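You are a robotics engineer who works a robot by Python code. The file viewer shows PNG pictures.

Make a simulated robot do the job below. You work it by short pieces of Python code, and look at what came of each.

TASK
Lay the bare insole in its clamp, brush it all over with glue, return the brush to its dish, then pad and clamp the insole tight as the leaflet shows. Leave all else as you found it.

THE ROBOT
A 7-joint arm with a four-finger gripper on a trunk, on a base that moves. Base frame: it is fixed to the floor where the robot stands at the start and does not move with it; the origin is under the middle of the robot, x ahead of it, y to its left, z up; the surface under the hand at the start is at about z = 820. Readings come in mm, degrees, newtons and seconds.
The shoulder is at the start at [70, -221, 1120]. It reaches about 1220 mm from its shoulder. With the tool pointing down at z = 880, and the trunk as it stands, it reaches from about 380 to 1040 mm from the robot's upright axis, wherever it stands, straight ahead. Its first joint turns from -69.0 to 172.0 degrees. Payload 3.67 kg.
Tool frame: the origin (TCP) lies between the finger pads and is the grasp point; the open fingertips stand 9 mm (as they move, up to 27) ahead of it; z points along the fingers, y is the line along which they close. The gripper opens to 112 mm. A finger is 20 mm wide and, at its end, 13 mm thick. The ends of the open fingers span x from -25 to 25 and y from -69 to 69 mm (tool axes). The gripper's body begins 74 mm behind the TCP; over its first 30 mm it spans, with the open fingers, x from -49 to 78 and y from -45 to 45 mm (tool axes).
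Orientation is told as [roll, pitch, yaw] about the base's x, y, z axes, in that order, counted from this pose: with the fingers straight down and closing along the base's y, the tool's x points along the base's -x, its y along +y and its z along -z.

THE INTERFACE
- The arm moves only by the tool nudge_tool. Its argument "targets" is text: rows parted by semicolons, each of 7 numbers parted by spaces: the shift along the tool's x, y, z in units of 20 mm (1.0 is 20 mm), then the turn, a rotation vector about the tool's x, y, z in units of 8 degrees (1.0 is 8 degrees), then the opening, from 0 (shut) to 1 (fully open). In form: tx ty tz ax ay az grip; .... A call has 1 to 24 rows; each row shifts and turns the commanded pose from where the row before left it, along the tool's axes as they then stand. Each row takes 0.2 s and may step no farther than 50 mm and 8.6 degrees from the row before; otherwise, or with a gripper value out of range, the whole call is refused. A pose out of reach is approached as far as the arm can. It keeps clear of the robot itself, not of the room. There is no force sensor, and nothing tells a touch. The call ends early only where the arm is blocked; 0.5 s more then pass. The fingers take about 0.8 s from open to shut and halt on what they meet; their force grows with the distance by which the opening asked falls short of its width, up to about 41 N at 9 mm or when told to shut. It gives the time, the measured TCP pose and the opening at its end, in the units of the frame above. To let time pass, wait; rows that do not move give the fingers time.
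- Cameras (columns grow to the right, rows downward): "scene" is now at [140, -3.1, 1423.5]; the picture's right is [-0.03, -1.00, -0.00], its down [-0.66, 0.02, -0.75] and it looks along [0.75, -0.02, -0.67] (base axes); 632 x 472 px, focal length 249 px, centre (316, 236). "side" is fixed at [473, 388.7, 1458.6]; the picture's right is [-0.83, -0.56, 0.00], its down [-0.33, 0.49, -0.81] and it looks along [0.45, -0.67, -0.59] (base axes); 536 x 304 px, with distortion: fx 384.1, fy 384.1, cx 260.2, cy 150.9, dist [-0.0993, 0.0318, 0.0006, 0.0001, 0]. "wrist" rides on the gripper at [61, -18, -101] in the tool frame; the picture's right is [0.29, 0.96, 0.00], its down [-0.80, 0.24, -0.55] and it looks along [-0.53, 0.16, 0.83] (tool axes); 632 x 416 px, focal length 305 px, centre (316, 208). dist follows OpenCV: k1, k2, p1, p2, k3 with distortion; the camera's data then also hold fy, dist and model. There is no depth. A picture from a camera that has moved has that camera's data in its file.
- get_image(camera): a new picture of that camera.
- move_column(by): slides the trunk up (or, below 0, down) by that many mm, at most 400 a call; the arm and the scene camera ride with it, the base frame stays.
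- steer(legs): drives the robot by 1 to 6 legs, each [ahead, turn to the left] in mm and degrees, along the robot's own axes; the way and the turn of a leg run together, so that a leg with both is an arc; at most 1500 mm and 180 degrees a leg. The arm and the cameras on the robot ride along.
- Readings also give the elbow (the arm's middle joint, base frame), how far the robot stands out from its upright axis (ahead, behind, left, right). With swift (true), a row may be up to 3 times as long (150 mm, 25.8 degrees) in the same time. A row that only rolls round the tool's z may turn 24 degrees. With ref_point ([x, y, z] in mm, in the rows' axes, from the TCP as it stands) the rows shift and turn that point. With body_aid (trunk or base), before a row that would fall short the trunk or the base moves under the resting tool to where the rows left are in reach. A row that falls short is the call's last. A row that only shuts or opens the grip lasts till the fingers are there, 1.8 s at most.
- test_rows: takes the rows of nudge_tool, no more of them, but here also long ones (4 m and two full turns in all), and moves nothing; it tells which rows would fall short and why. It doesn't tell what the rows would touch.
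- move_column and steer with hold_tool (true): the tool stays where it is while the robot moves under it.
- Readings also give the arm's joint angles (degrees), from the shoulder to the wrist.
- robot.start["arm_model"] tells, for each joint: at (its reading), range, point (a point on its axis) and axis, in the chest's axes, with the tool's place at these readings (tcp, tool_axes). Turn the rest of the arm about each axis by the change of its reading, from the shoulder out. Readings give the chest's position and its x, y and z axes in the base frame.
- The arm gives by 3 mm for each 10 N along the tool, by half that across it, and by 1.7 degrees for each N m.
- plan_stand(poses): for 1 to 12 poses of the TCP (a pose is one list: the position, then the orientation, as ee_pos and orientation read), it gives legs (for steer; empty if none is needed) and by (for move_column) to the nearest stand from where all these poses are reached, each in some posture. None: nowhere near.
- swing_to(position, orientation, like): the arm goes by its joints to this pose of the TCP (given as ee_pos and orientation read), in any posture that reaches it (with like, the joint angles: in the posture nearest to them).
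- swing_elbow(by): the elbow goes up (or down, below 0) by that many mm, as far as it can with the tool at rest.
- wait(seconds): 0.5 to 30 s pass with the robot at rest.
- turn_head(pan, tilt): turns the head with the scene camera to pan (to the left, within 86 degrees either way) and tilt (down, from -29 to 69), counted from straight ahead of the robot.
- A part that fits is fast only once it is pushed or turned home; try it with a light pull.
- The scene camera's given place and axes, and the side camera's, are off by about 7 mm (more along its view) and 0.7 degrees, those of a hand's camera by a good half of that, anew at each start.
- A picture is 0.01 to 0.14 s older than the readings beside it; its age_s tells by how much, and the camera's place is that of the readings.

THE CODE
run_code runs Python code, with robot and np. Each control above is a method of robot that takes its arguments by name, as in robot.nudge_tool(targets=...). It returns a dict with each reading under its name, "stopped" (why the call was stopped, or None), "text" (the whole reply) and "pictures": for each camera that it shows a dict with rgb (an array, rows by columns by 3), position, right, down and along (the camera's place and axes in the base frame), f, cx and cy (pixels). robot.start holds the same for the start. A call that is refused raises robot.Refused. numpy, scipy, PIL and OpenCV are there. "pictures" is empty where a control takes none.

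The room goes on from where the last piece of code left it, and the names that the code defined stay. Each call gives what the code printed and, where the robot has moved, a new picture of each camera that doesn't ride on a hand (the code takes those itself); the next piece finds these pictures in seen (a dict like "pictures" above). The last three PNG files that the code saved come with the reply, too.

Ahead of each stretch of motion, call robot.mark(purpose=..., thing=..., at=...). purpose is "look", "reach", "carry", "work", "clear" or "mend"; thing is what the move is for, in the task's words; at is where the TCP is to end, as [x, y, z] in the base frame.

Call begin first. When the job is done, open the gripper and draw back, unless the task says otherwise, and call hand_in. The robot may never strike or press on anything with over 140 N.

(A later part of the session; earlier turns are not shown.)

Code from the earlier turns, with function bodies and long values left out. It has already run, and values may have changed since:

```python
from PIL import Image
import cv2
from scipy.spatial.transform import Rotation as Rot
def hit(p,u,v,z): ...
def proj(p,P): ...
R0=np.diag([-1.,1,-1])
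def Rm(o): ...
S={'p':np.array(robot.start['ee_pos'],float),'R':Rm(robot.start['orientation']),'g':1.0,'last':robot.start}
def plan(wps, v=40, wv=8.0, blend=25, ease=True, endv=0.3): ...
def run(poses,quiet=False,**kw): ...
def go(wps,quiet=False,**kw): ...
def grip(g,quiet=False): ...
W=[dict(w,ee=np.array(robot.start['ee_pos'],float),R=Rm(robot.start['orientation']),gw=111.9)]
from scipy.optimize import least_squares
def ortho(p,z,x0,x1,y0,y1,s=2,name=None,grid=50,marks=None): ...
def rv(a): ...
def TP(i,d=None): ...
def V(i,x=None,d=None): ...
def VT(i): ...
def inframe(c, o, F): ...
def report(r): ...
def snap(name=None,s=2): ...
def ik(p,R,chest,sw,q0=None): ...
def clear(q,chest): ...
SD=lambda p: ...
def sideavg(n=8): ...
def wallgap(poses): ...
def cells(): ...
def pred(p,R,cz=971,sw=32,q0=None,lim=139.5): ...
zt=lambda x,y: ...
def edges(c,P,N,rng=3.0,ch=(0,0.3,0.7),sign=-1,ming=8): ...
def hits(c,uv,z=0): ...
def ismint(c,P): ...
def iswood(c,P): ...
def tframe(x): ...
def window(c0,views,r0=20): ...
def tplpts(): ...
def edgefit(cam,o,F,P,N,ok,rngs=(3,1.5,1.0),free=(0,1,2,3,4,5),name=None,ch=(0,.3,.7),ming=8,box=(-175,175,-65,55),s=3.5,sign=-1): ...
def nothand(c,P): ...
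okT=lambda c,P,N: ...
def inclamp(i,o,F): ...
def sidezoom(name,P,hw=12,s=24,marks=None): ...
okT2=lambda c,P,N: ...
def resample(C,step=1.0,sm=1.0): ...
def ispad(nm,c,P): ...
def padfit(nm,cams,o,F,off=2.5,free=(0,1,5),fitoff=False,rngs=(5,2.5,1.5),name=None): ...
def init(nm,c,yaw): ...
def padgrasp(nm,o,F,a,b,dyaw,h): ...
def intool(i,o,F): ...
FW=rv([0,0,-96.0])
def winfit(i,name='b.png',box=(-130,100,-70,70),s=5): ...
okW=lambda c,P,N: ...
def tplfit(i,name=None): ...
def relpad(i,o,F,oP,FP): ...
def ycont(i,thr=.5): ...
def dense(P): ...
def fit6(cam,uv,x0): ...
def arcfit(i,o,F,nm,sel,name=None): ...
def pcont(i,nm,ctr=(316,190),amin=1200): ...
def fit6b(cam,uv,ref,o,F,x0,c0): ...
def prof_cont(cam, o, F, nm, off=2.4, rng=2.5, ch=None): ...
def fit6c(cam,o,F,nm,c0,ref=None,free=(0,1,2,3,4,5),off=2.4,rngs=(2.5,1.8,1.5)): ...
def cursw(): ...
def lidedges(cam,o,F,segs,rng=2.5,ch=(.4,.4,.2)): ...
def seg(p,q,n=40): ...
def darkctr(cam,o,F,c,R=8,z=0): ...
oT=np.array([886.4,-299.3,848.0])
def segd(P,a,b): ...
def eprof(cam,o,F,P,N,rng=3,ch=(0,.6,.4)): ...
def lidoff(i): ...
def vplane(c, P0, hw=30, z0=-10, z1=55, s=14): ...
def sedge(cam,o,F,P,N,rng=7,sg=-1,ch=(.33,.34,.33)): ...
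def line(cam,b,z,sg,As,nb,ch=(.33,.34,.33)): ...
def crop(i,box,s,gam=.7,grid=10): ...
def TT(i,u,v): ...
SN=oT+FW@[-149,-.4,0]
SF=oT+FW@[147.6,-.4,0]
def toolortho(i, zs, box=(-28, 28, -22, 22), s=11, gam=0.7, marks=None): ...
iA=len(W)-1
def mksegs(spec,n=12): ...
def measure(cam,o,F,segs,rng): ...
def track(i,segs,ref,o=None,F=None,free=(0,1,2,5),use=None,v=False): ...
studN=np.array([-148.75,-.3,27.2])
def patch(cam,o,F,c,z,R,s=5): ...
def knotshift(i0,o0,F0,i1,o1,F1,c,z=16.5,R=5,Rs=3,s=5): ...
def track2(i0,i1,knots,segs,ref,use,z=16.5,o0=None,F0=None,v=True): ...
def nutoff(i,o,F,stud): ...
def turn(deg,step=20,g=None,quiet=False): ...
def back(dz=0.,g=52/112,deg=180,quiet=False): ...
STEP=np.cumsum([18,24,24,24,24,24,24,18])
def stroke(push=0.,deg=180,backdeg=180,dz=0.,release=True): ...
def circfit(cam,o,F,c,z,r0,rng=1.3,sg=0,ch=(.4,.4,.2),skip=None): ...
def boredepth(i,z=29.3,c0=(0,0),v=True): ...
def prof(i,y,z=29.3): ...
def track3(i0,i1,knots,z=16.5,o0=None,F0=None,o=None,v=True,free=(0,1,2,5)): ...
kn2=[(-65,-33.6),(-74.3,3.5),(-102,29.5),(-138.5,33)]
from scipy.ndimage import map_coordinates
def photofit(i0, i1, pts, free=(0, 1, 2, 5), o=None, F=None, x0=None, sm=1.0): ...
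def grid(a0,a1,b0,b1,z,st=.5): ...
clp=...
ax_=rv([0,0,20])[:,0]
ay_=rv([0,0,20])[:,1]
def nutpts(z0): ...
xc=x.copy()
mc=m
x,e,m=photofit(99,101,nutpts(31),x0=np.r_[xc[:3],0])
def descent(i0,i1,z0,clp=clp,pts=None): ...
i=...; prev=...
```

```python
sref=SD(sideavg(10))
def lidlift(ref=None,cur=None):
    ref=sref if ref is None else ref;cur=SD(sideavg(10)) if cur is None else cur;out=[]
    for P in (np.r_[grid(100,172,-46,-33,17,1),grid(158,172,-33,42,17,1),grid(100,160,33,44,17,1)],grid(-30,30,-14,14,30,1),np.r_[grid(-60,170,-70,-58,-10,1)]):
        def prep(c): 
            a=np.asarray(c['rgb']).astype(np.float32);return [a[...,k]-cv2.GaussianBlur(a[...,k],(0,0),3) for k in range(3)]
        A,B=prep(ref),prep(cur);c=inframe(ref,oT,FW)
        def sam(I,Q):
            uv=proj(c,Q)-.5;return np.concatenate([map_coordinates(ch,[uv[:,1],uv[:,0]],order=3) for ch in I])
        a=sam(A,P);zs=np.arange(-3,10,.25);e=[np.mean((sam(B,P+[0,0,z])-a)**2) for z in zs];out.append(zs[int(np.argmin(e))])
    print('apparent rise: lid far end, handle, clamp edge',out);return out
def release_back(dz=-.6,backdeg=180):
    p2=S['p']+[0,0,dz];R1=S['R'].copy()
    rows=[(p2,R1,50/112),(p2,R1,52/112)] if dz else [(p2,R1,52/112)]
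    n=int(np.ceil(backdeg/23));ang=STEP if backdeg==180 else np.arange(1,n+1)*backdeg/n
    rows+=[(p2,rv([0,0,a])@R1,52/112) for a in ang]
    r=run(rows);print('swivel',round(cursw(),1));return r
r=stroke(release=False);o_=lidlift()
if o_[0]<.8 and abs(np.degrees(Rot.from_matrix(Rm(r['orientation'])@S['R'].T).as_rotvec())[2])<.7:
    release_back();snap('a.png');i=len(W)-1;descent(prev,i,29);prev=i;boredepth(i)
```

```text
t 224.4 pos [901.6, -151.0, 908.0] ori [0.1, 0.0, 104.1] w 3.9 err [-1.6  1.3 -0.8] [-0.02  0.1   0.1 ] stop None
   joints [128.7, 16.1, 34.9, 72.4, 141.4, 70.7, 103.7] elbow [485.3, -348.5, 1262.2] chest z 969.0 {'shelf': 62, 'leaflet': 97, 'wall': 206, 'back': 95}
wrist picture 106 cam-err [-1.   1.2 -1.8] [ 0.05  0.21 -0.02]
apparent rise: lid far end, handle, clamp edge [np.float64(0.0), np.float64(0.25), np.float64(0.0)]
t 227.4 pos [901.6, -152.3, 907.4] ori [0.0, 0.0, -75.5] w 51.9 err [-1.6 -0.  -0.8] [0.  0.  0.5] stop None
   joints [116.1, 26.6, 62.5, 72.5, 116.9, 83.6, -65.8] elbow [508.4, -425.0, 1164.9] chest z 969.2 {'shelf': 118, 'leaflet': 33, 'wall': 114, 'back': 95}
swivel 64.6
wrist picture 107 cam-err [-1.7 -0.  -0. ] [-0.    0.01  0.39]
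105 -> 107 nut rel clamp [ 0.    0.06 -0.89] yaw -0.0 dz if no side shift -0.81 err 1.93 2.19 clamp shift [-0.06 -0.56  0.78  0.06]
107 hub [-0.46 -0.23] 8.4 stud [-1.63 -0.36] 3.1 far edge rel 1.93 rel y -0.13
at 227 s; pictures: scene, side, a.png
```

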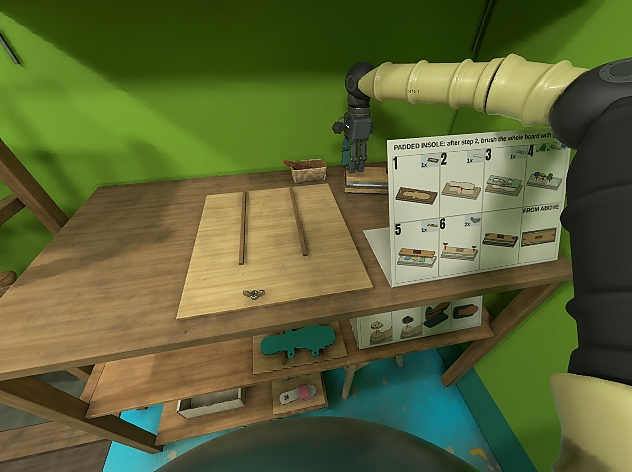

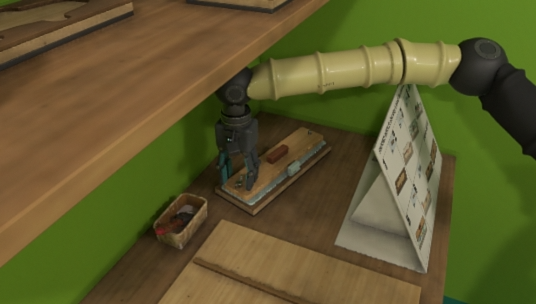

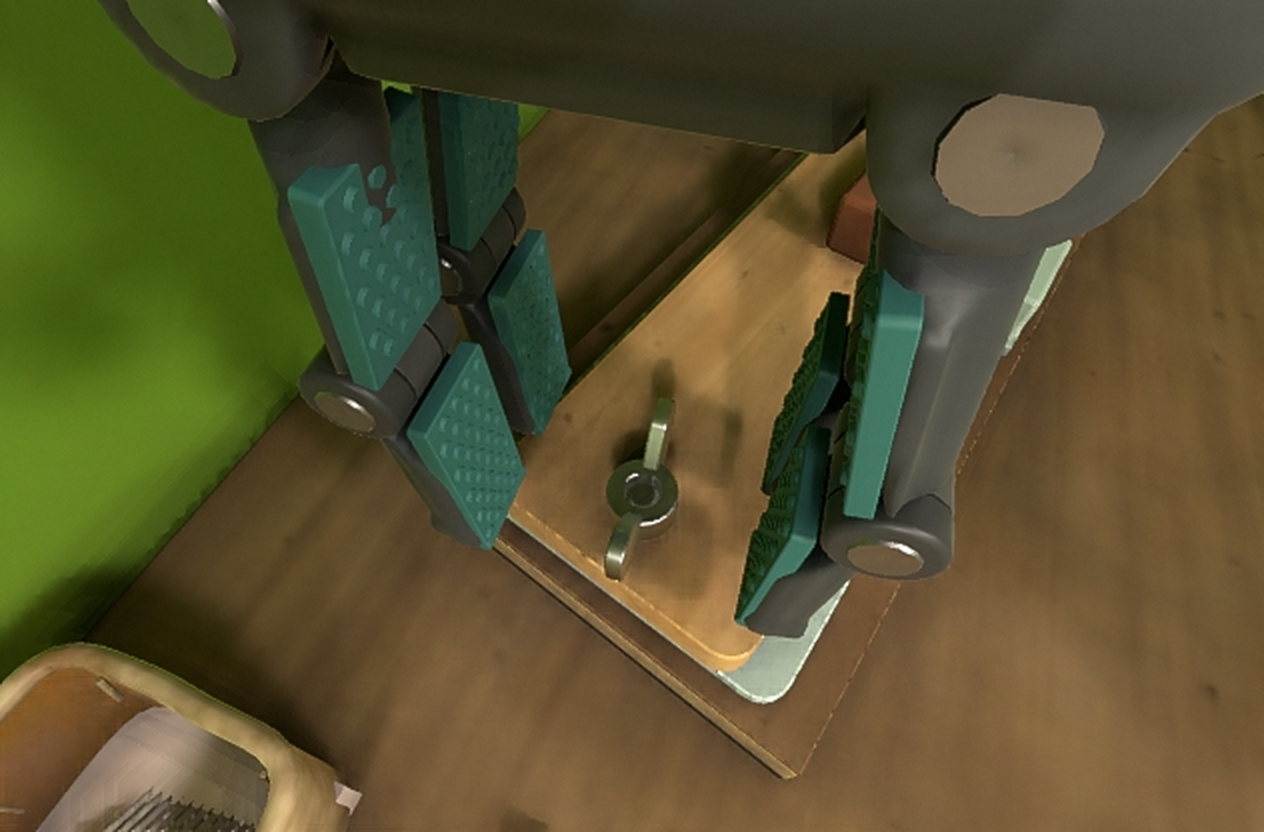

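```python
def yawerr(r): return float(np.degrees(Rot.from_matrix(Rm(r['orientation'])@S['R'].T).as_rotvec())[2])
def careful(total=180,chunk=60,close=True,lift=.8,ref=None):
    done=0
    if close: grip(0,quiet=True)
    while done<total-1e-6:
        c=min(chunk,total-done);r=turn(c,20,quiet=True);done+=c
        print('turned',done,'yaw lag',round(yawerr(r),2),'w',r['gripper_width'],'z',r['ee_pos'][2],end=' | ');o_=lidlift(ref)
        if abs(o_[0])>lift or yawerr(r)>.75 or r['gripper_width']>4.6: report(r);return done,True
    report(r);return done,False
done,hit_=careful()
if not hit_:
    release_back();snap('a.png');i=len(W)-1;descent(prev,i,28.4);prev=i;boredepth(i)
else: snap('a.png')
```

```text
turned 60 yaw lag 0.3 w 4.4 z 905.5 | apparent rise: lid far end, handle, clamp edge [np.float64(0.0), np.float64(0.0), np.float64(0.0)]
turned 120 yaw lag 0.2 w 4.4 z 905.3 | apparent rise: lid far end, handle, clamp edge [np.float64(0.0), np.float64(0.25), np.float64(0.0)]
turned 180 yaw lag 0.3 w 4.4 z 906.6 | apparent rise: lid far end, handle, clamp edge [np.float64(0.0), np.float64(0.25), np.float64(0.0)]
t 231.2 pos [902.5, -150.5, 906.6] ori [-0.1, 0.0, 104.3] w 4.4 err [-0.7  1.8 -1.6] [ 0.02 -0.1   0.3 ] stop None
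   joints [128.5, 16.4, 35.3, 72.7, 140.8, 70.4, 103.7] elbow [484.7, -346.0, 1263.4] chest z 970.4 {'shelf': 63, 'leaflet': 95, 'wall': 203, 'back': 96}
t 234.1 pos [902.9, -150.5, 906.9] ori [0.2, -0.1, -75.4] w 52.1 err [-0.3  1.8 -0.7] [-0.05 -0.22  0.6 ] stop None
   joints [115.5, 26.8, 63.4, 72.7, 115.8, 83.9, -65.5] elbow [505.7, -428.8, 1162.9] chest z 970.5 {'shelf': 120, 'leaflet': 30, 'wall': 113, 'back': 96}
swivel 65.4
wrist picture 108 cam-err [-1.9  0.6 -1.1] [-0.13 -0.27  0.57]
107 -> 108 nut rel clamp [ 0.12  0.   -0.37] yaw 0.4 dz if no side shift -0.17 err 2.02 2.71 clamp shift [-0.75  0.53 -0.49 -0.05]
108 hub [ 0.19 -0.41] 8.44 stud [-0.84 -0.36] 3.24 far edge rel 2.21 rel y 0.05
at 234 s; pictures: scene, side, a.png
```

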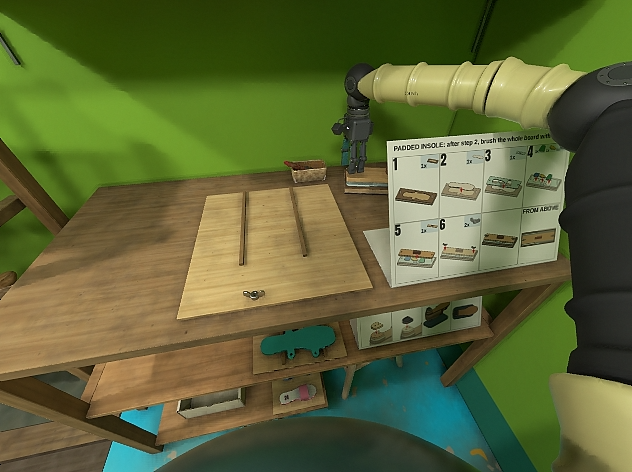

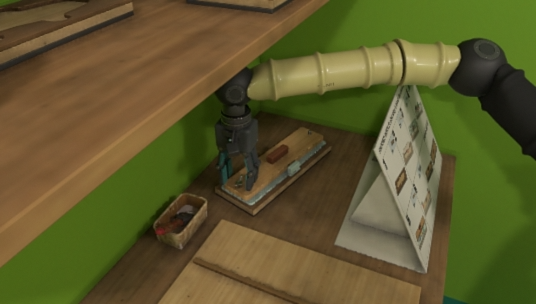

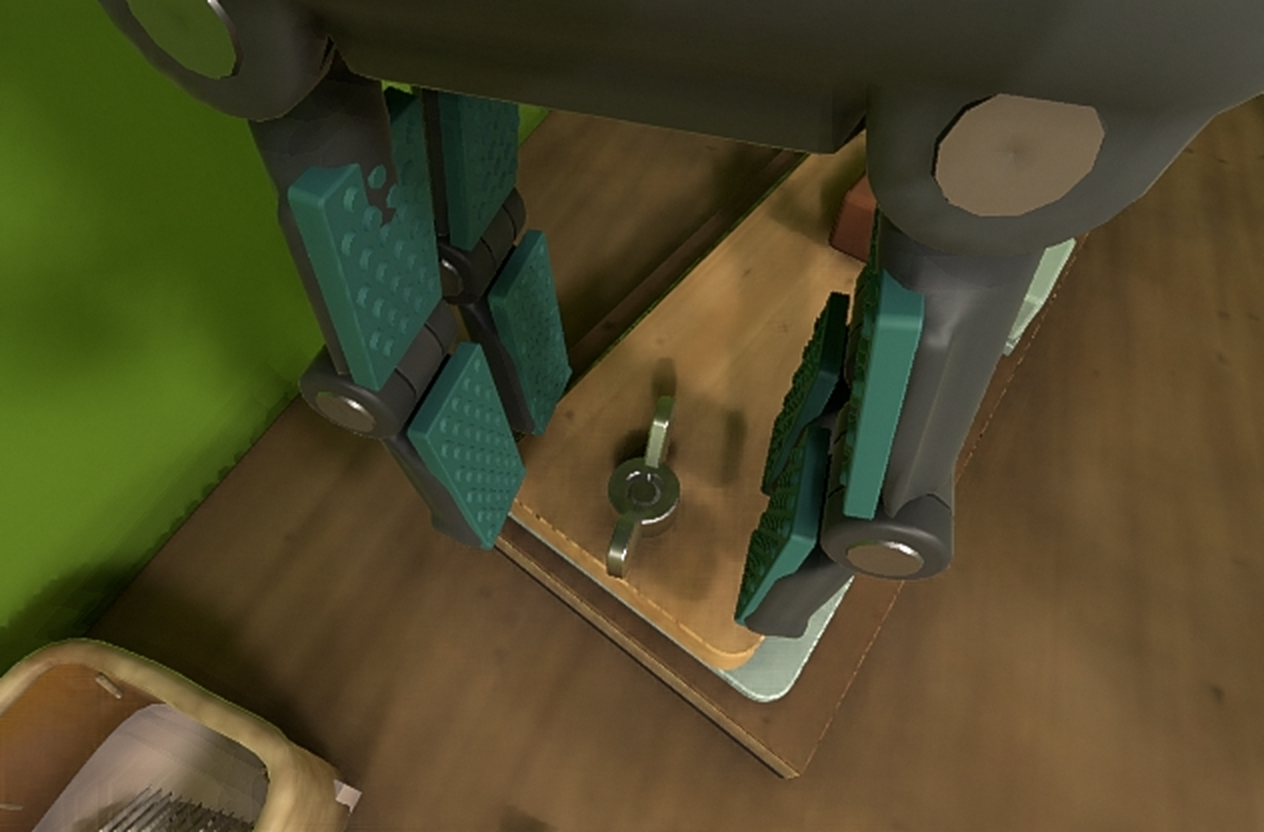

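```python
def careful(total=180,chunk=60,close=True,lift=.8,ref=None):
    done=0
    if close: w0=grip(0,quiet=True)['gripper_width']
    else: w0=4.2
    while done<total-1e-6:
        c=min(chunk,total-done);r=turn(c,20,quiet=True);done+=c
        print('turned',done,'yaw lag',round(yawerr(r),2),'w',r['gripper_width'],'z',r['ee_pos'][2],end=' | ');o_=lidlift(ref)
        if abs(o_[0])>lift or yawerr(r)>.75 or r['gripper_width']>w0+.6: report(r);return done,True
    report(r);return done,False
done,hit_=careful()
if not hit_:
    release_back();snap('a.png');i=len(W)-1;descent(prev,i,27.8);prev=i;boredepth(i)
else: snap('a.png')
```

```text
turned 60 yaw lag 0.2 w 3.9 z 906.7 | apparent rise: lid far end, handle, clamp edge [np.float64(0.0), np.float64(0.25), np.float64(0.0)]
turned 120 yaw lag 0.2 w 3.9 z 906.5 | apparent rise: lid far end, handle, clamp edge [np.float64(0.0), np.float64(0.25), np.float64(0.0)]
turned 180 yaw lag 0.3 w 3.9 z 906.3 | apparent rise: lid far end, handle, clamp edge [np.float64(0.0), np.float64(0.25), np.float64(0.0)]
t 238.6 pos [902.7, -150.8, 906.3] ori [0.1, -0.2, 104.3] w 3.9 err [-0.5  1.5 -1.3] [0.17 0.15 0.3 ] stop None
   joints [128.4, 16.6, 35.6, 72.5, 140.8, 70.8, 103.8] elbow [484.9, -350.9, 1259.2] chest z 969.6 {'shelf': 63, 'leaflet': 95, 'wall': 200, 'back': 95}
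t 241.8 pos [902.9, -150.8, 907.3] ori [0.0, 0.0, -75.6] w 51.6 err [-0.3  1.5  0.3] [0.  0.  0.4] stop None
   joints [115.5, 26.8, 63.4, 72.6, 115.9, 84.0, -65.3] elbow [507.8, -425.6, 1160.7] chest z 971.0 {'shelf': 120, 'leaflet': 31, 'wall': 113, 'back': 96}
swivel 65.4
wrist picture 109 cam-err [-1.4  1.1 -0.9] [-0.12 -0.12  0.32]
108 -> 109 nut rel clamp [ 0.06  0.03 -0.68] yaw -0.3 dz if no side shift -0.55 err 1.76 2.53 clamp shift [-0.12  0.31 -0.29  0.05]
109 hub [-0.14 -0.38] 8.39 stud [-0.59 -0.25] 3.18 far edge rel 2.73 rel y 0.14
at 242 s; pictures: scene, side, a.png
```

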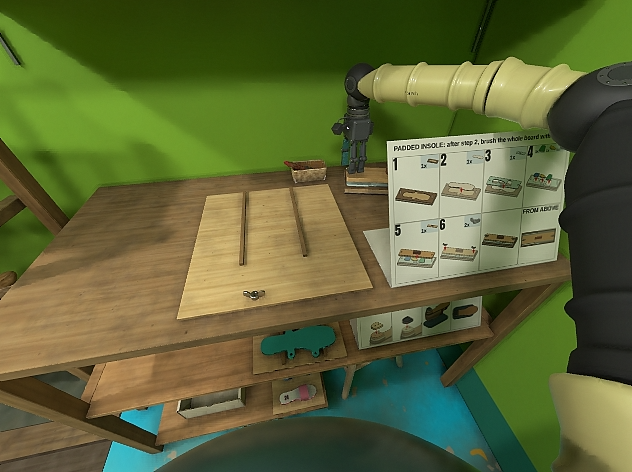

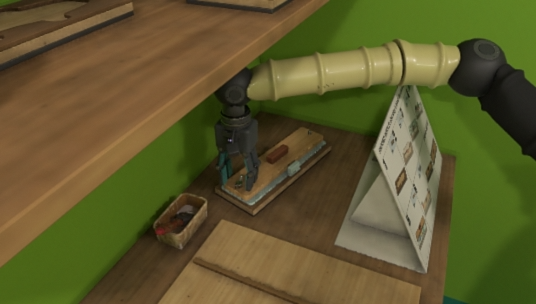

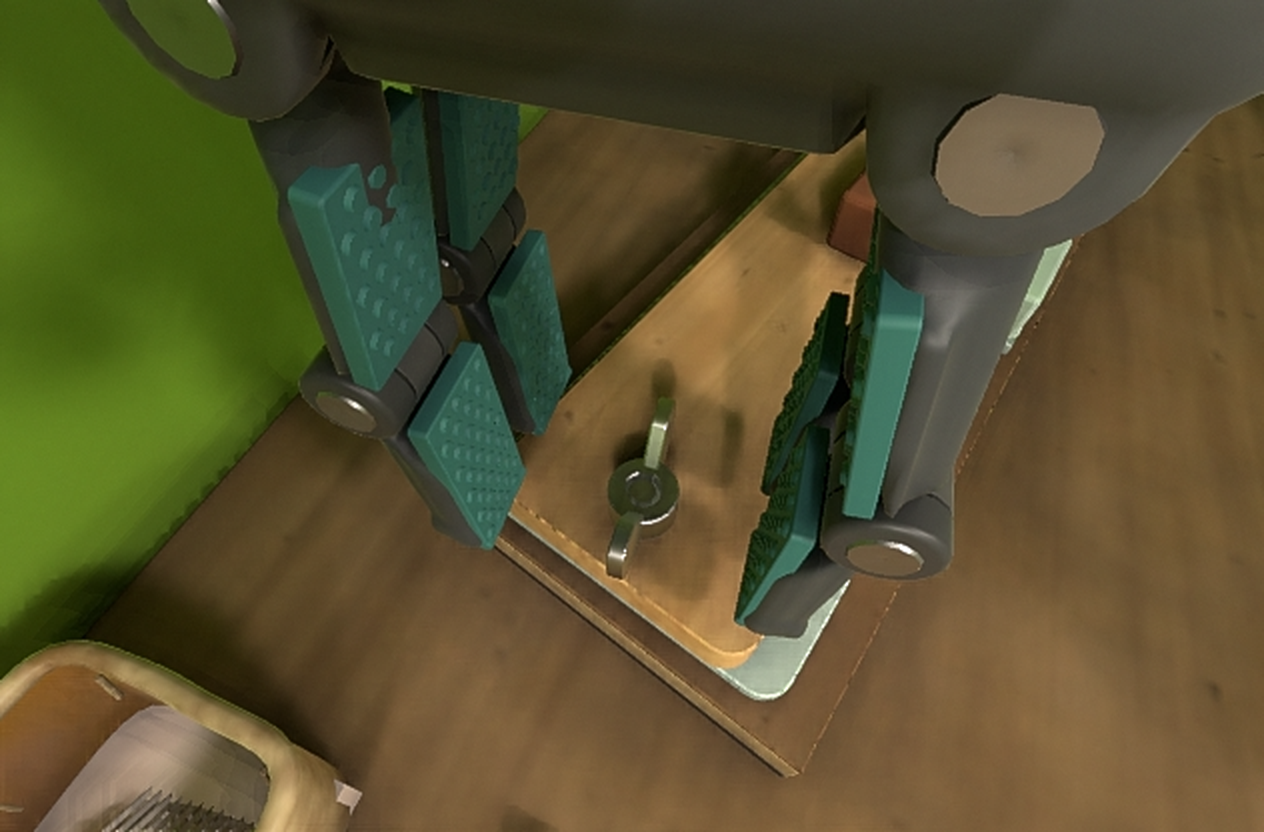

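```python
done,hit_=careful(chunk=45)
if not hit_:
    release_back();snap('a.png');i=len(W)-1;descent(prev,i,27.2);prev=i;boredepth(i)
else: snap('a.png')
```

```text
turned 45 yaw lag 0.1 w 4.2 z 905.7 | apparent rise: lid far end, handle, clamp edge [np.float64(0.25), np.float64(0.0), np.float64(0.0)]
turned 90 yaw lag 0.2 w 4.2 z 905.2 | apparent rise: lid far end, handle, clamp edge [np.float64(0.5), np.float64(0.0), np.float64(0.0)]
turned 135 yaw lag 0.3 w 4.2 z 905.1 | apparent rise: lid far end, handle, clamp edge [np.float64(0.75), np.float64(0.0), np.float64(0.0)]
turned 180 yaw lag 0.2 w 4.2 z 906.4 | apparent rise: lid far end, handle, clamp edge [np.float64(1.25), np.float64(0.25), np.float64(0.0)]
t 246.7 pos [901.6, -151.3, 906.4] ori [-0.2, 0.1, 104.2] w 4.2 err [-1.6  1.  -0.6] [-0.05 -0.22  0.2 ] stop None
   joints [128.0, 17.2, 36.7, 72.8, 139.2, 70.9, 104.9] elbow [482.6, -354.3, 1257.8] chest z 969.9 {'shelf': 65, 'leaflet': 93, 'wall': 196, 'back': 96}
wrist picture 110 cam-err [-0.5 -0.1 -1.7] [ 0.14 -0.05 -0.08]
at 247 s; pictures: scene, side, a.png
```

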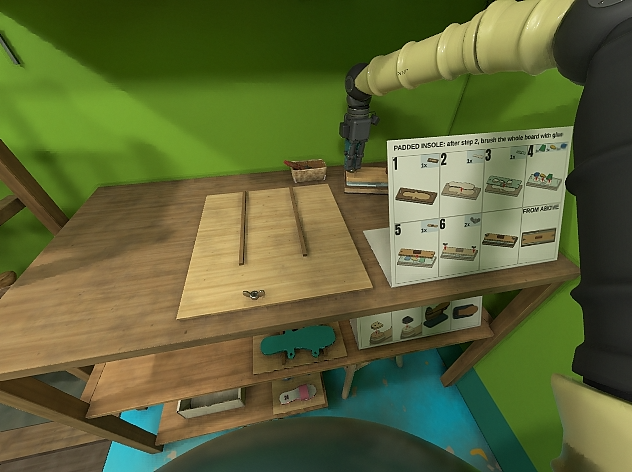

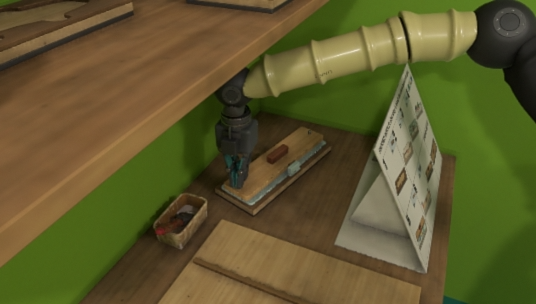

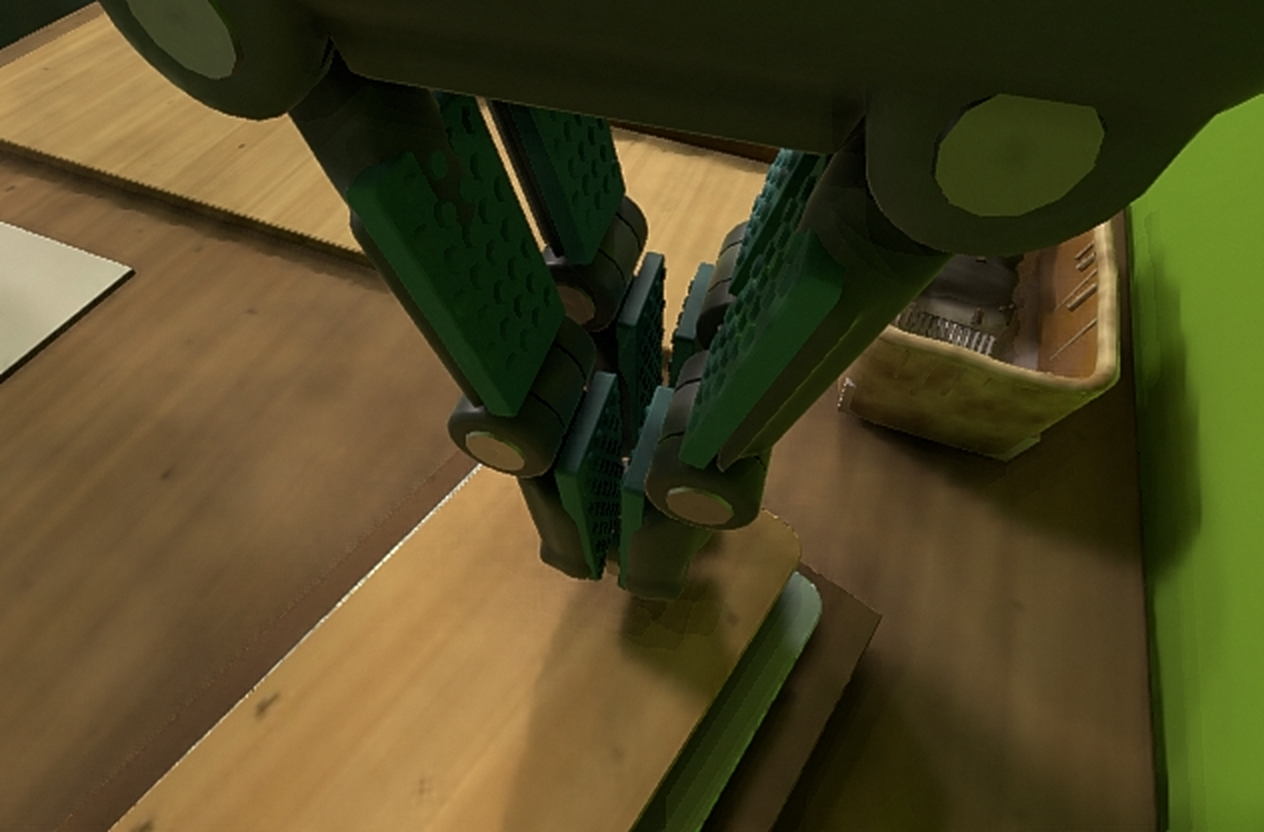

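```python
def pred2(p,R,ch,sw,q0=None):
    q=ik(np.array(p,float),R,ch,sw,np.array([125,35,45,70,125,75,-60.]) if q0 is None else q0);return q,clear(q,ch)
Rr_=Rm((0,0,-96))
for dx in(0,-50,-90,-120):
    for cz in(970,1020,1070):
        ch=[dx,0,cz];res=[]
        for P in(SF,SN):
            cs_=[pred2([P[0],P[1],z],Rr_,ch,s_) for s_,z in((28,912),(50,906),(68,906))]
            res.append({k:min(c[k] for q,c in cs_) for k in('shelf','leaflet','wall')});
            res.append(cs_[1][0].round().astype(int).tolist())
        print(dx,cz,res)
```

```text
0 970 [{'shelf': 80, 'leaflet': 17, 'wall': -24}, [131, 39, 33, 73, 129, 76, -70], {'shelf': 47, 'leaflet': 22, 'wall': 107}, [123, 22, 47, 73, 129, 76, -50]]
0 1020 [{'shelf': 66, 'leaflet': 29, 'wall': -32}, [128, 40, 33, 75, 127, 72, -69], {'shelf': 28, 'leaflet': 40, 'wall': 101}, [121, 22, 47, 74, 127, 73, -49]]
0 1070 [{'shelf': 53, 'leaflet': 39, 'wall': -37}, [125, 40, 34, 76, 125, 69, -68], {'shelf': 9, 'leaflet': 57, 'wall': 98}, [118, 23, 46, 75, 125, 69, -48]]
-50 970 [{'shelf': 95, 'leaflet': 10, 'wall': 12}, [125, 35, 37, 62, 130, 79, -74], {'shelf': 70, 'leaflet': 10, 'wall': 149}, [119, 18, 49, 61, 130, 79, -55]]
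-50 1020 [{'shelf': 82, 'leaflet': 22, 'wall': 4}, [122, 36, 37, 64, 128, 75, -73], {'shelf': 51, 'leaflet': 28, 'wall': 142}, [117, 19, 48, 63, 128, 76, -54]]
-50 1070 [{'shelf': 69, 'leaflet': 33, 'wall': -2}, [119, 37, 38, 65, 127, 72, -72], {'shelf': 34, 'leaflet': 44, 'wall': 138}, [114, 19, 48, 64, 127, 73, -53]]
-90 970 [{'shelf': 109, 'leaflet': 3, 'wall': 49}, [119, 31, 40, 52, 130, 82, -78], {'shelf': 91, 'leaflet': -1, 'wall': 192}, [115, 14, 49, 50, 130, 83, -60]]
-90 1020 [{'shelf': 96, 'leaflet': 15, 'wall': 40}, [117, 32, 40, 54, 129, 79, -77], {'shelf': 73, 'leaflet': 17, 'wall': 184}, [113, 15, 49, 52, 129, 79, -59]]
-90 1070 [{'shelf': 84, 'leaflet': 26, 'wall': 34}, [114, 33, 41, 55, 128, 75, -76], {'shelf': 57, 'leaflet': 33, 'wall': 178}, [110, 15, 49, 53, 128, 76, -58]]
-120 970 [{'shelf': 122, 'leaflet': -4, 'wall': 76}, [115, 28, 42, 42, 131, 85, -81], {'shelf': 112, 'leaflet': -11, 'wall': 235}, [111, 10, 50, 39, 131, 86, -64]]
-120 1020 [{'shelf': 109, 'leaflet': 9, 'wall': 75}, [113, 29, 43, 44, 130, 82, -80], {'shelf': 94, 'leaflet': 6, 'wall': 224}, [109, 11, 50, 42, 130, 82, -63]]
-120 1070 [{'shelf': 97, 'leaflet': 20, 'wall': 68}, [110, 30, 43, 46, 129, 78, -79], {'shelf': 77, 'leaflet': 23, 'wall': 217}, [107, 12, 49, 44, 129, 79, -62]]
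at 247 s; pictures: none, as the robot has not moved
```

```python
ch=[-100,0,1100]
for P,y in(((444,111,867),-89),((600,50,925),-80),((760,-60,928),-70),((815,-230,930),-60),((830,-400,925),-50),((SF[0]-40,SF[1],922),-50),((SF[0],SF[1],906),-76),((SF[0],SF[1],912),-256),((885,-300,930),-76),((SN[0],SN[1],930),-76),((SN[0],SN[1],905),-256)):
    cs_=[pred2(P,Rm((0,0,y)),ch,s_) for s_ in(30,50,68)]
    print(np.round(P),{k:[c[k] for q,c in cs_] for k in('shelf','leaflet','wall')},cs_[1][0].round().astype(int).tolist())
print(S['last']['text'])
```

```text
[444 111 867] {'shelf': [219, 200, 188], 'leaflet': [236, 180, 123], 'wall': [378, 280, 220]} [122, 11, 57, 118, 110, 55, 0]
[600  50 925] {'shelf': [122, 129, 141], 'leaflet': [157, 126, 86], 'wall': [326, 234, 177]} [123, 16, 54, 102, 120, 62, -32]
[760 -60 928] {'shelf': [54, 74, 102], 'leaflet': [111, 93, 65], 'wall': [284, 199, 147]} [118, 19, 49, 81, 124, 67, -64]
[ 815 -230  930] {'shelf': [53, 76, 103], 'leaflet': [113, 92, 62], 'wall': [205, 126, 78]} [118, 27, 44, 73, 125, 70, -90]
[ 830 -400  925] {'shelf': [72, 94, 115], 'leaflet': [96, 76, 51], 'wall': [127, 65, 22]} [117, 34, 40, 66, 126, 71, -115]
[ 831. -446.  922.] {'shelf': [80, 101, 121], 'leaflet': [88, 69, 46], 'wall': [82, 51, 11]} [117, 36, 39, 63, 126, 72, -119]
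[ 871. -446.  906.] {'shelf': [87, 109, 131], 'leaflet': [78, 56, 31], 'wall': [76, 76, 42]} [111, 32, 42, 53, 127, 74, -97]
[ 871. -446.  912.] {'shelf': [83, 104, 126], 'leaflet': [82, 61, 35], 'wall': [76, 76, 42]} [111, 32, 42, 53, 127, 75, 83]
[ 885 -300  930] {'shelf': [52, 76, 102], 'leaflet': [111, 86, 55], 'wall': [197, 137, 100]} [112, 25, 45, 55, 128, 75, -86]
[ 902. -151.  930.] {'shelf': [45, 68, 97], 'leaflet': [115, 89, 55], 'wall': [281, 224, 190]} [109, 14, 49, 51, 128, 76, -79]
[ 902. -151.  905.] {'shelf': [60, 85, 115], 'leaflet': [98, 72, 38], 'wall': [280, 223, 189]} [107, 14, 49, 51, 128, 75, 101]
time_s: 246.7
ee_pos: [901.6, -151.3, 906.4]
orientation: [-0.2, 0.1, 104.2]
gripper_width: 4.2
joint angles: [128.0, 17.2, 36.7, 72.8, 139.2, 70.9, 104.9]
elbow: [482.6, -354.3, 1257.8]
joints allow a turn about the tool's z of: [80.0, -290.0]
trunk travel left (down, up): [-418.0, 422.0]
robot x, y, heading: [-0.9, -3.0, -0.3]
stands out: [963.0, 280.0, 300.0, 450.0]
chest position: [0.5, -0.3, 969.9]
chest axes: [[1.0, -0.0003, -0.0005], [0.0003, 1.0, 0.0005], [0.0005, -0.0005, 1.0]]
head pan, tilt: [-1.5, 41.7]
at 247 s; pictures: none, as the robot has not moved
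```

```python
q0=S['p'].copy()
robot.mark(purpose='clear',thing='first wing nut',at=[q0[0],q0[1],926])
grip(44/112,quiet=True);snap();iN1=len(W)-1
Rn2=Rm((0,0,-89))
wps=[((q0[0],q0[1],926),(0,0,-250),None),((790,-50,928),(0,0,-190),None),((620,70,922),(0,0,-120),None),((546,111,900),Rn2,None)]
ps=plan(wps,v=42,wv=8.4,blend=40)
print(len(ps),[min(pred(p,R,sw=66)[2][k] for p,R,g in ps[::2]) for k in('leaflet','wall')],min(pred(p,R,sw=33,lim=170)[2]['shelf'] for p,R,g in ps[::2]),wallgap(ps).min())
robot.mark(purpose='reach',thing='second wing nut',at=[444,111,867])
run(ps);print(cursw())
L0=S['last']
r=robot.steer(legs=[[-100,0]]);print(r['text'])
```

```text
wrist picture 111 cam-err [-0.5  2.1 -1.6] [ 0.11 -0.01  0.03]
22 [37, 113] 44 91.0
t 252.0 pos [544.9, 111.6, 899.6] ori [0.2, 0.2, -88.7] w 43.9 err [-1.1  0.6 -0.4] [ 0.2 -0.2  0.3] stop None
   joints [125.4, 18.0, 71.9, 115.2, 119.0, 71.8, -4.2] elbow [490.1, -348.8, 1254.4] chest z 969.8 {'shelf': 151, 'leaflet': 95, 'wall': 210, 'back': 408}
59.11677117404825
time_s: 253.7
ee_pos: [442.9, 110.0, 899.5]
orientation: [0.1, 0.2, -88.9]
gripper_width: 43.9
joint angles: [125.4, 18.0, 71.9, 115.2, 119.1, 71.8, -4.2]
elbow: [385.2, -347.0, 1253.6]
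trunk travel left (down, up): [-418.0, 422.0]
robot x, y, heading: [-103.7, -2.4, 0.1]
stands out: [605.0, 280.0, 300.0, 429.0]
chest position: [-102.3, 0.7, 969.6]
chest axes: [[1.0, -0.0015, 0.0], [0.0015, 1.0, 0.0003], [0.0, -0.0003, 1.0]]
head pan, tilt: [-1.5, 41.7]
at 254 s; pictures: scene, side
```

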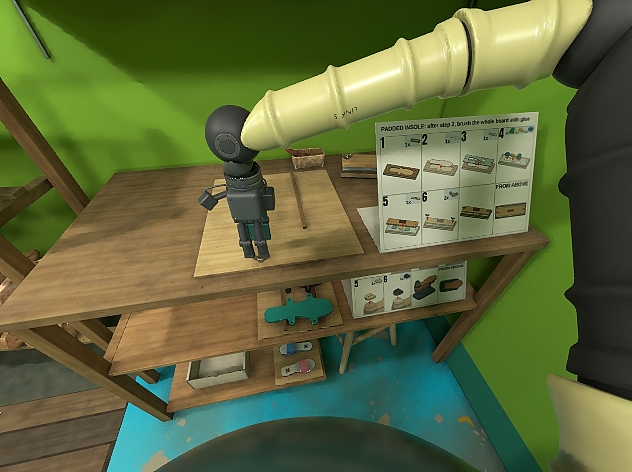

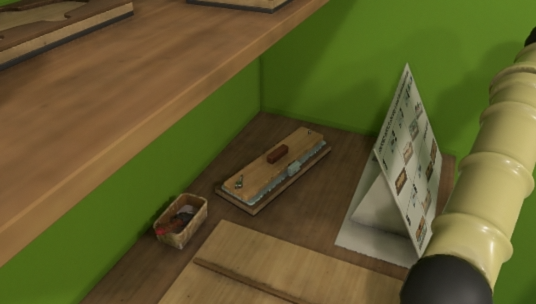

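```python
r=robot.move_column(by=130,hold_tool=True);S['last']=r
S['p']=np.array(r['ee_pos'],float)+[1.1,-.6,.8];S['R']=Rm((0,0,-89.1));report(r);print(cursw())
snap('a.png');i=len(W)-1
ims=[ortho(V(i),z,415,475,80,140,9,grid=10) for z in(837.8,848.3)]
Image.fromarray((255*(np.concatenate(ims,1)/255.)**.7).astype(np.uint8)).save('b.png');print(TP(i)[0])
sref2=SD(sideavg(10));lidlift(sref,sref2)
```

```text
t 256.0 pos [443.1, 109.6, 899.9] ori [0.0, 0.2, -88.9] w 43.9 err [-1.1  0.6 -0.8] [0.2 0.  0.2] stop None
   joints [118.6, 15.0, 64.4, 117.9, 108.4, 62.9, 0.9] elbow [423.3, -326.5, 1329.2] chest z 1097.6 {'shelf': 202, 'leaflet': 176, 'wall': 245, 'back': 508}
57.75894560824125
wrist picture 112 cam-err [-1.7  1.4 -1.1] [ 0.15 -0.07  0.19]
[442.81830267 110.02382531 899.74587806]
apparent rise: lid far end, handle, clamp edge [np.float64(1.0), np.float64(0.0), np.float64(0.0)]
at 256 s; pictures: scene, side, a.png, b.png
```

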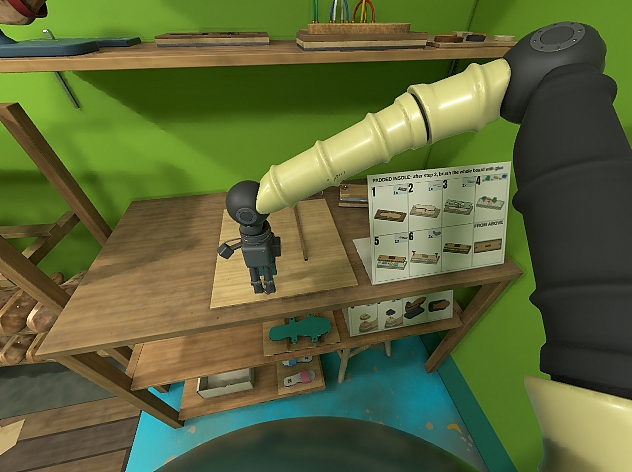

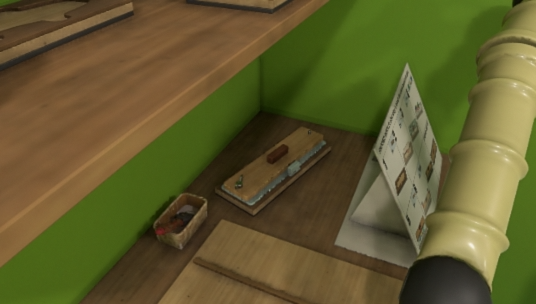

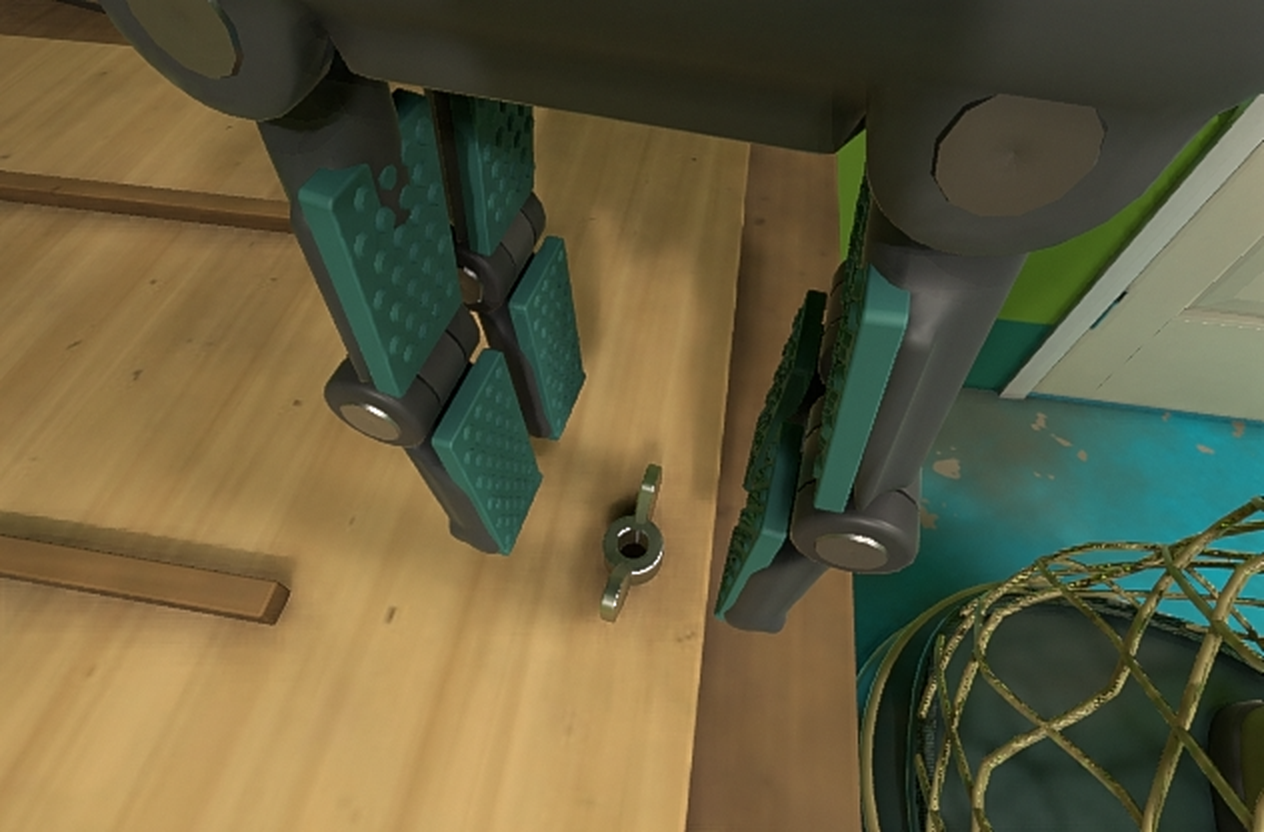

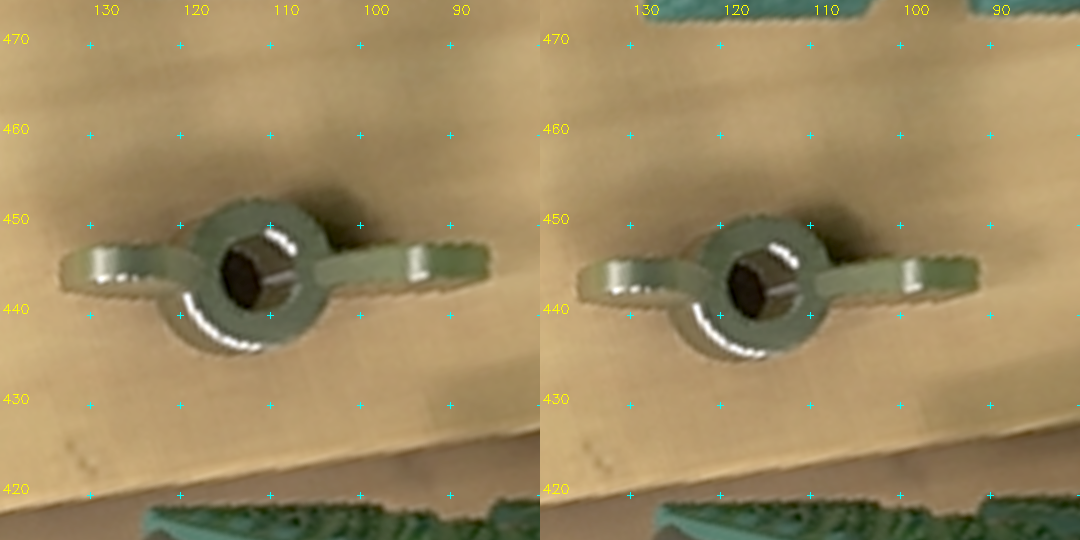

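```python
q=S['p']+[1.9,1.4,-32.3]
go([(q+[0,0,14],None,None),(q,None,38/112)],v=14)
snap('a.png');iN2=len(W)-1
t,R=TP(iN2);print(t)
hub,rh=circfit(VT(iN2),np.array([0,0,t[2]-837.8]),R0,(0,0),0,8.3,rng=2.2,ch=(1,-.3,0),sg=1,skip=lambda N:(abs(N[:,1])>.45)&~((N[:,0]<0)&(N[:,1]<0)));print(hub,rh)
print(circfit(VT(87),np.array([0,0,29.4]),R0,(0,0),0,8.3,rng=2.2,ch=(1,-.3,0),sg=1,skip=lambda N:(abs(N[:,1])>.45)&~((N[:,0]<0)&(N[:,1]<0))))
Image.fromarray(np.concatenate([toolortho(87,[29.4]),toolortho(iN2,[t[2]-837.8])],1)).save('b.png')
```

```text
t 257.3 pos [445.4, 110.8, 868.7] ori [0.0, 0.1, -88.9] w 38.0 err [-0.7  0.4  0.3] [0.1 0.  0.2] stop None
   joints [116.6, 13.9, 62.5, 117.5, 105.9, 61.0, 1.9] elbow [432.6, -317.2, 1309.5] chest z 1097.2 {'shelf': 195, 'leaflet': 156, 'wall': 253, 'back': 505}
wrist picture 113 cam-err [-1.4  0.5 -0.7] [ 0.03 -0.02  0.14]
[445.05222796 110.85660943 868.20485981]
[ 0.85685917 -0.2015985 ] 8.350850996953989
(array([ 1.13731888, -0.31556719]), np.float64(8.570767040015959))
at 257 s; pictures: scene, side, a.png, b.png
```

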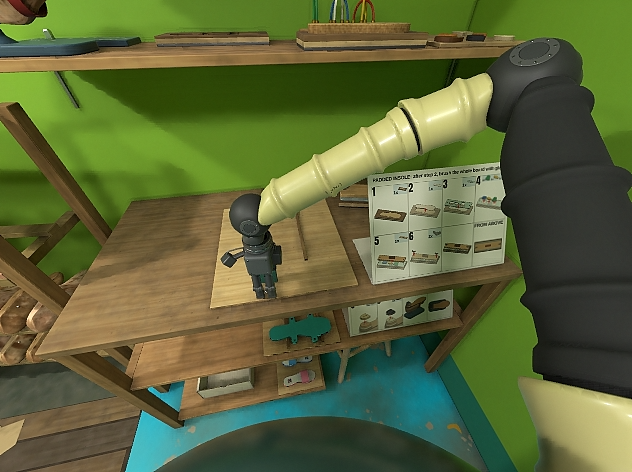

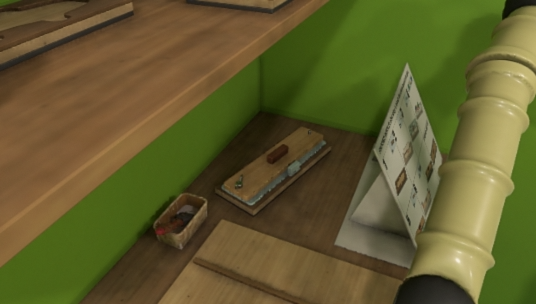

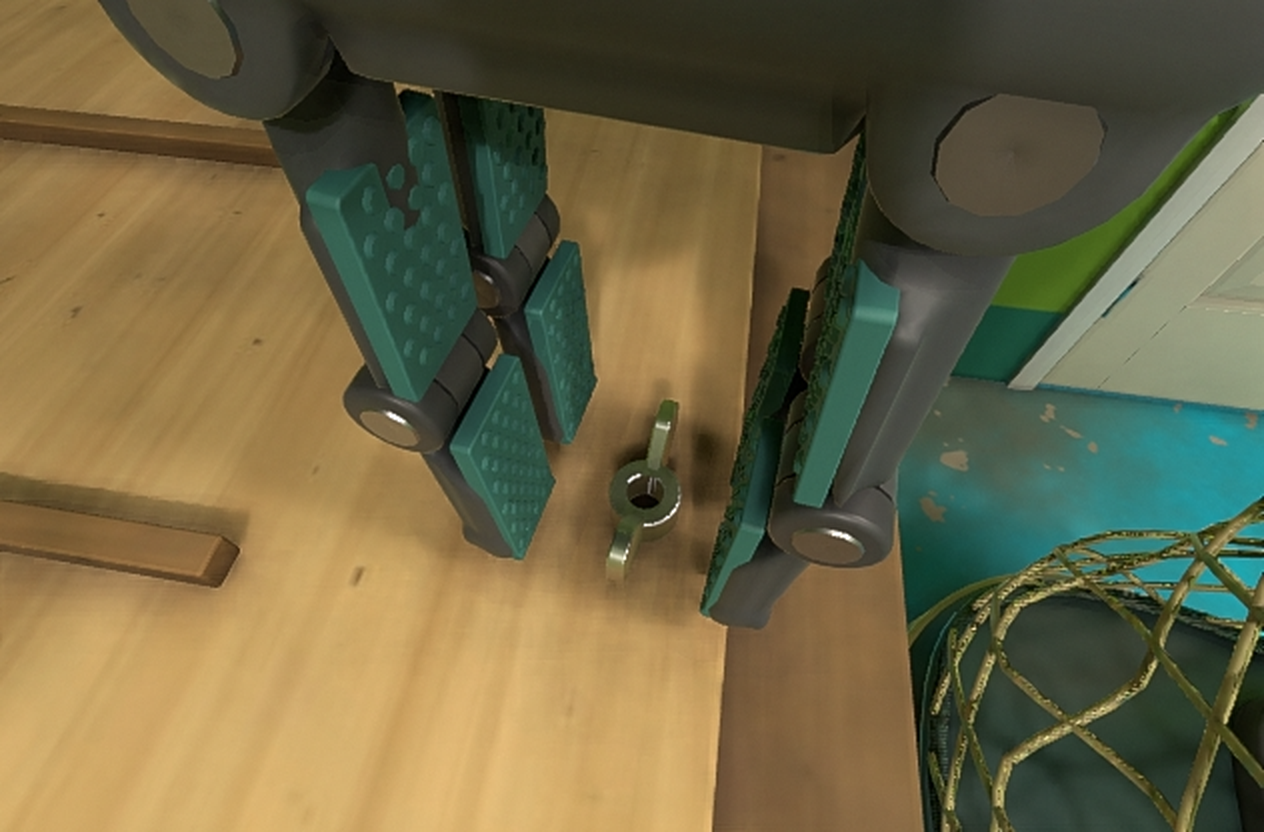

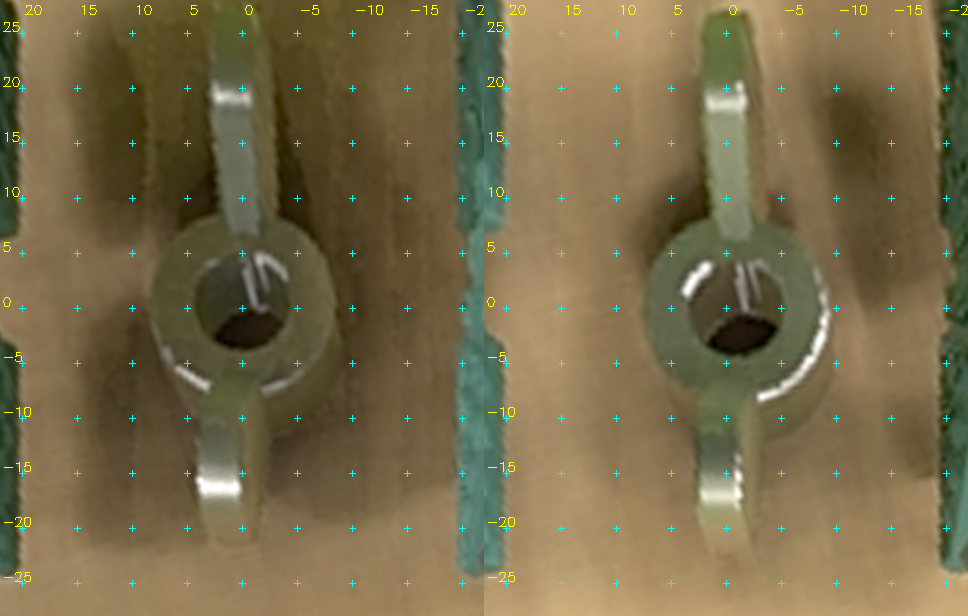

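```python
q=S['p']+[-.5,0,-.8];Rq=rv([0,0,-.8])@S['R']
run([(q,Rq,24/112),(q,Rq,14/112)],quiet=True);snap();ia=len(W)-1
grip(0);snap();ib=len(W)-1
Image.fromarray(np.concatenate([toolortho(ia,[29.6],(-28,10,-10,10),16),toolortho(ib,[29.6],(-28,10,-10,10),16),toolortho(89,[29.4],(-28,10,-10,10),16)],1)).save('b.png')
CH_=[-102,0,1098]
Rs=Rm((0,0,-52));pre=np.array([SF[0],SF[1],923.])+rv([0,0,-52])@np.array([0,42,0])
wps=[((S['p'][0],S['p'][1],895),None,None),((510,95,924),None,None),((765,-55,932),(0,0,-74),None),((880,-250,936),(0,0,-60),None),((pre[0],pre[1]+45,934),Rs,None),(pre,Rs,None)]
ps=plan(wps,v=42,wv=8,blend=50)
print(len(ps),pre,[min(pred2(p,R,CH_,68)[1][k] for p,R,g in ps[::2]+ps[-1:]) for k in('leaflet','wall')],min(pred2(p,R,CH_,33)[1]['shelf'] for p,R,g in ps[::2]),wallgap(ps).min())
print([ (FW.T@(p-oT)).round().tolist() for p,R,g in ps[-10:]])
```

```text
wrist picture 114 cam-err [-0.1 -2.   0.6] [-0.04  0.06  0.47]
t 258.3 pos [444.7, 111.9, 866.4] ori [-0.1, 0.1, -89.9] w 4.3 err [-0.9  1.5 -1.2] [0.1 0.1 0. ] stop None
   joints [116.7, 13.8, 62.4, 117.5, 106.0, 60.9, 2.9] elbow [433.1, -313.7, 1314.1] chest z 1097.2 {'shelf': 195, 'leaflet': 157, 'wall': 253, 'back': 506}
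wrist picture 115 cam-err [-2.1 -0.5  1.2] [ 0.04  0.06 -0.11]
21 [ 903.67024172 -420.19183841  923.        ] [39, 87] 46 114.0
[[-171.0, -102.0, 85.0], [-138.0, -78.0, 86.0], [-105.0, -54.0, 87.0], [-72.0, -30.0, 87.0], [-37.0, -11.0, 88.0], [1.0, 3.0, 87.0], [39.0, 15.0, 86.0], [75.0, 24.0, 84.0], [107.0, 29.0, 78.0], [118.0, 30.0, 75.0]]
at 258 s; pictures: scene, side, b.png
```

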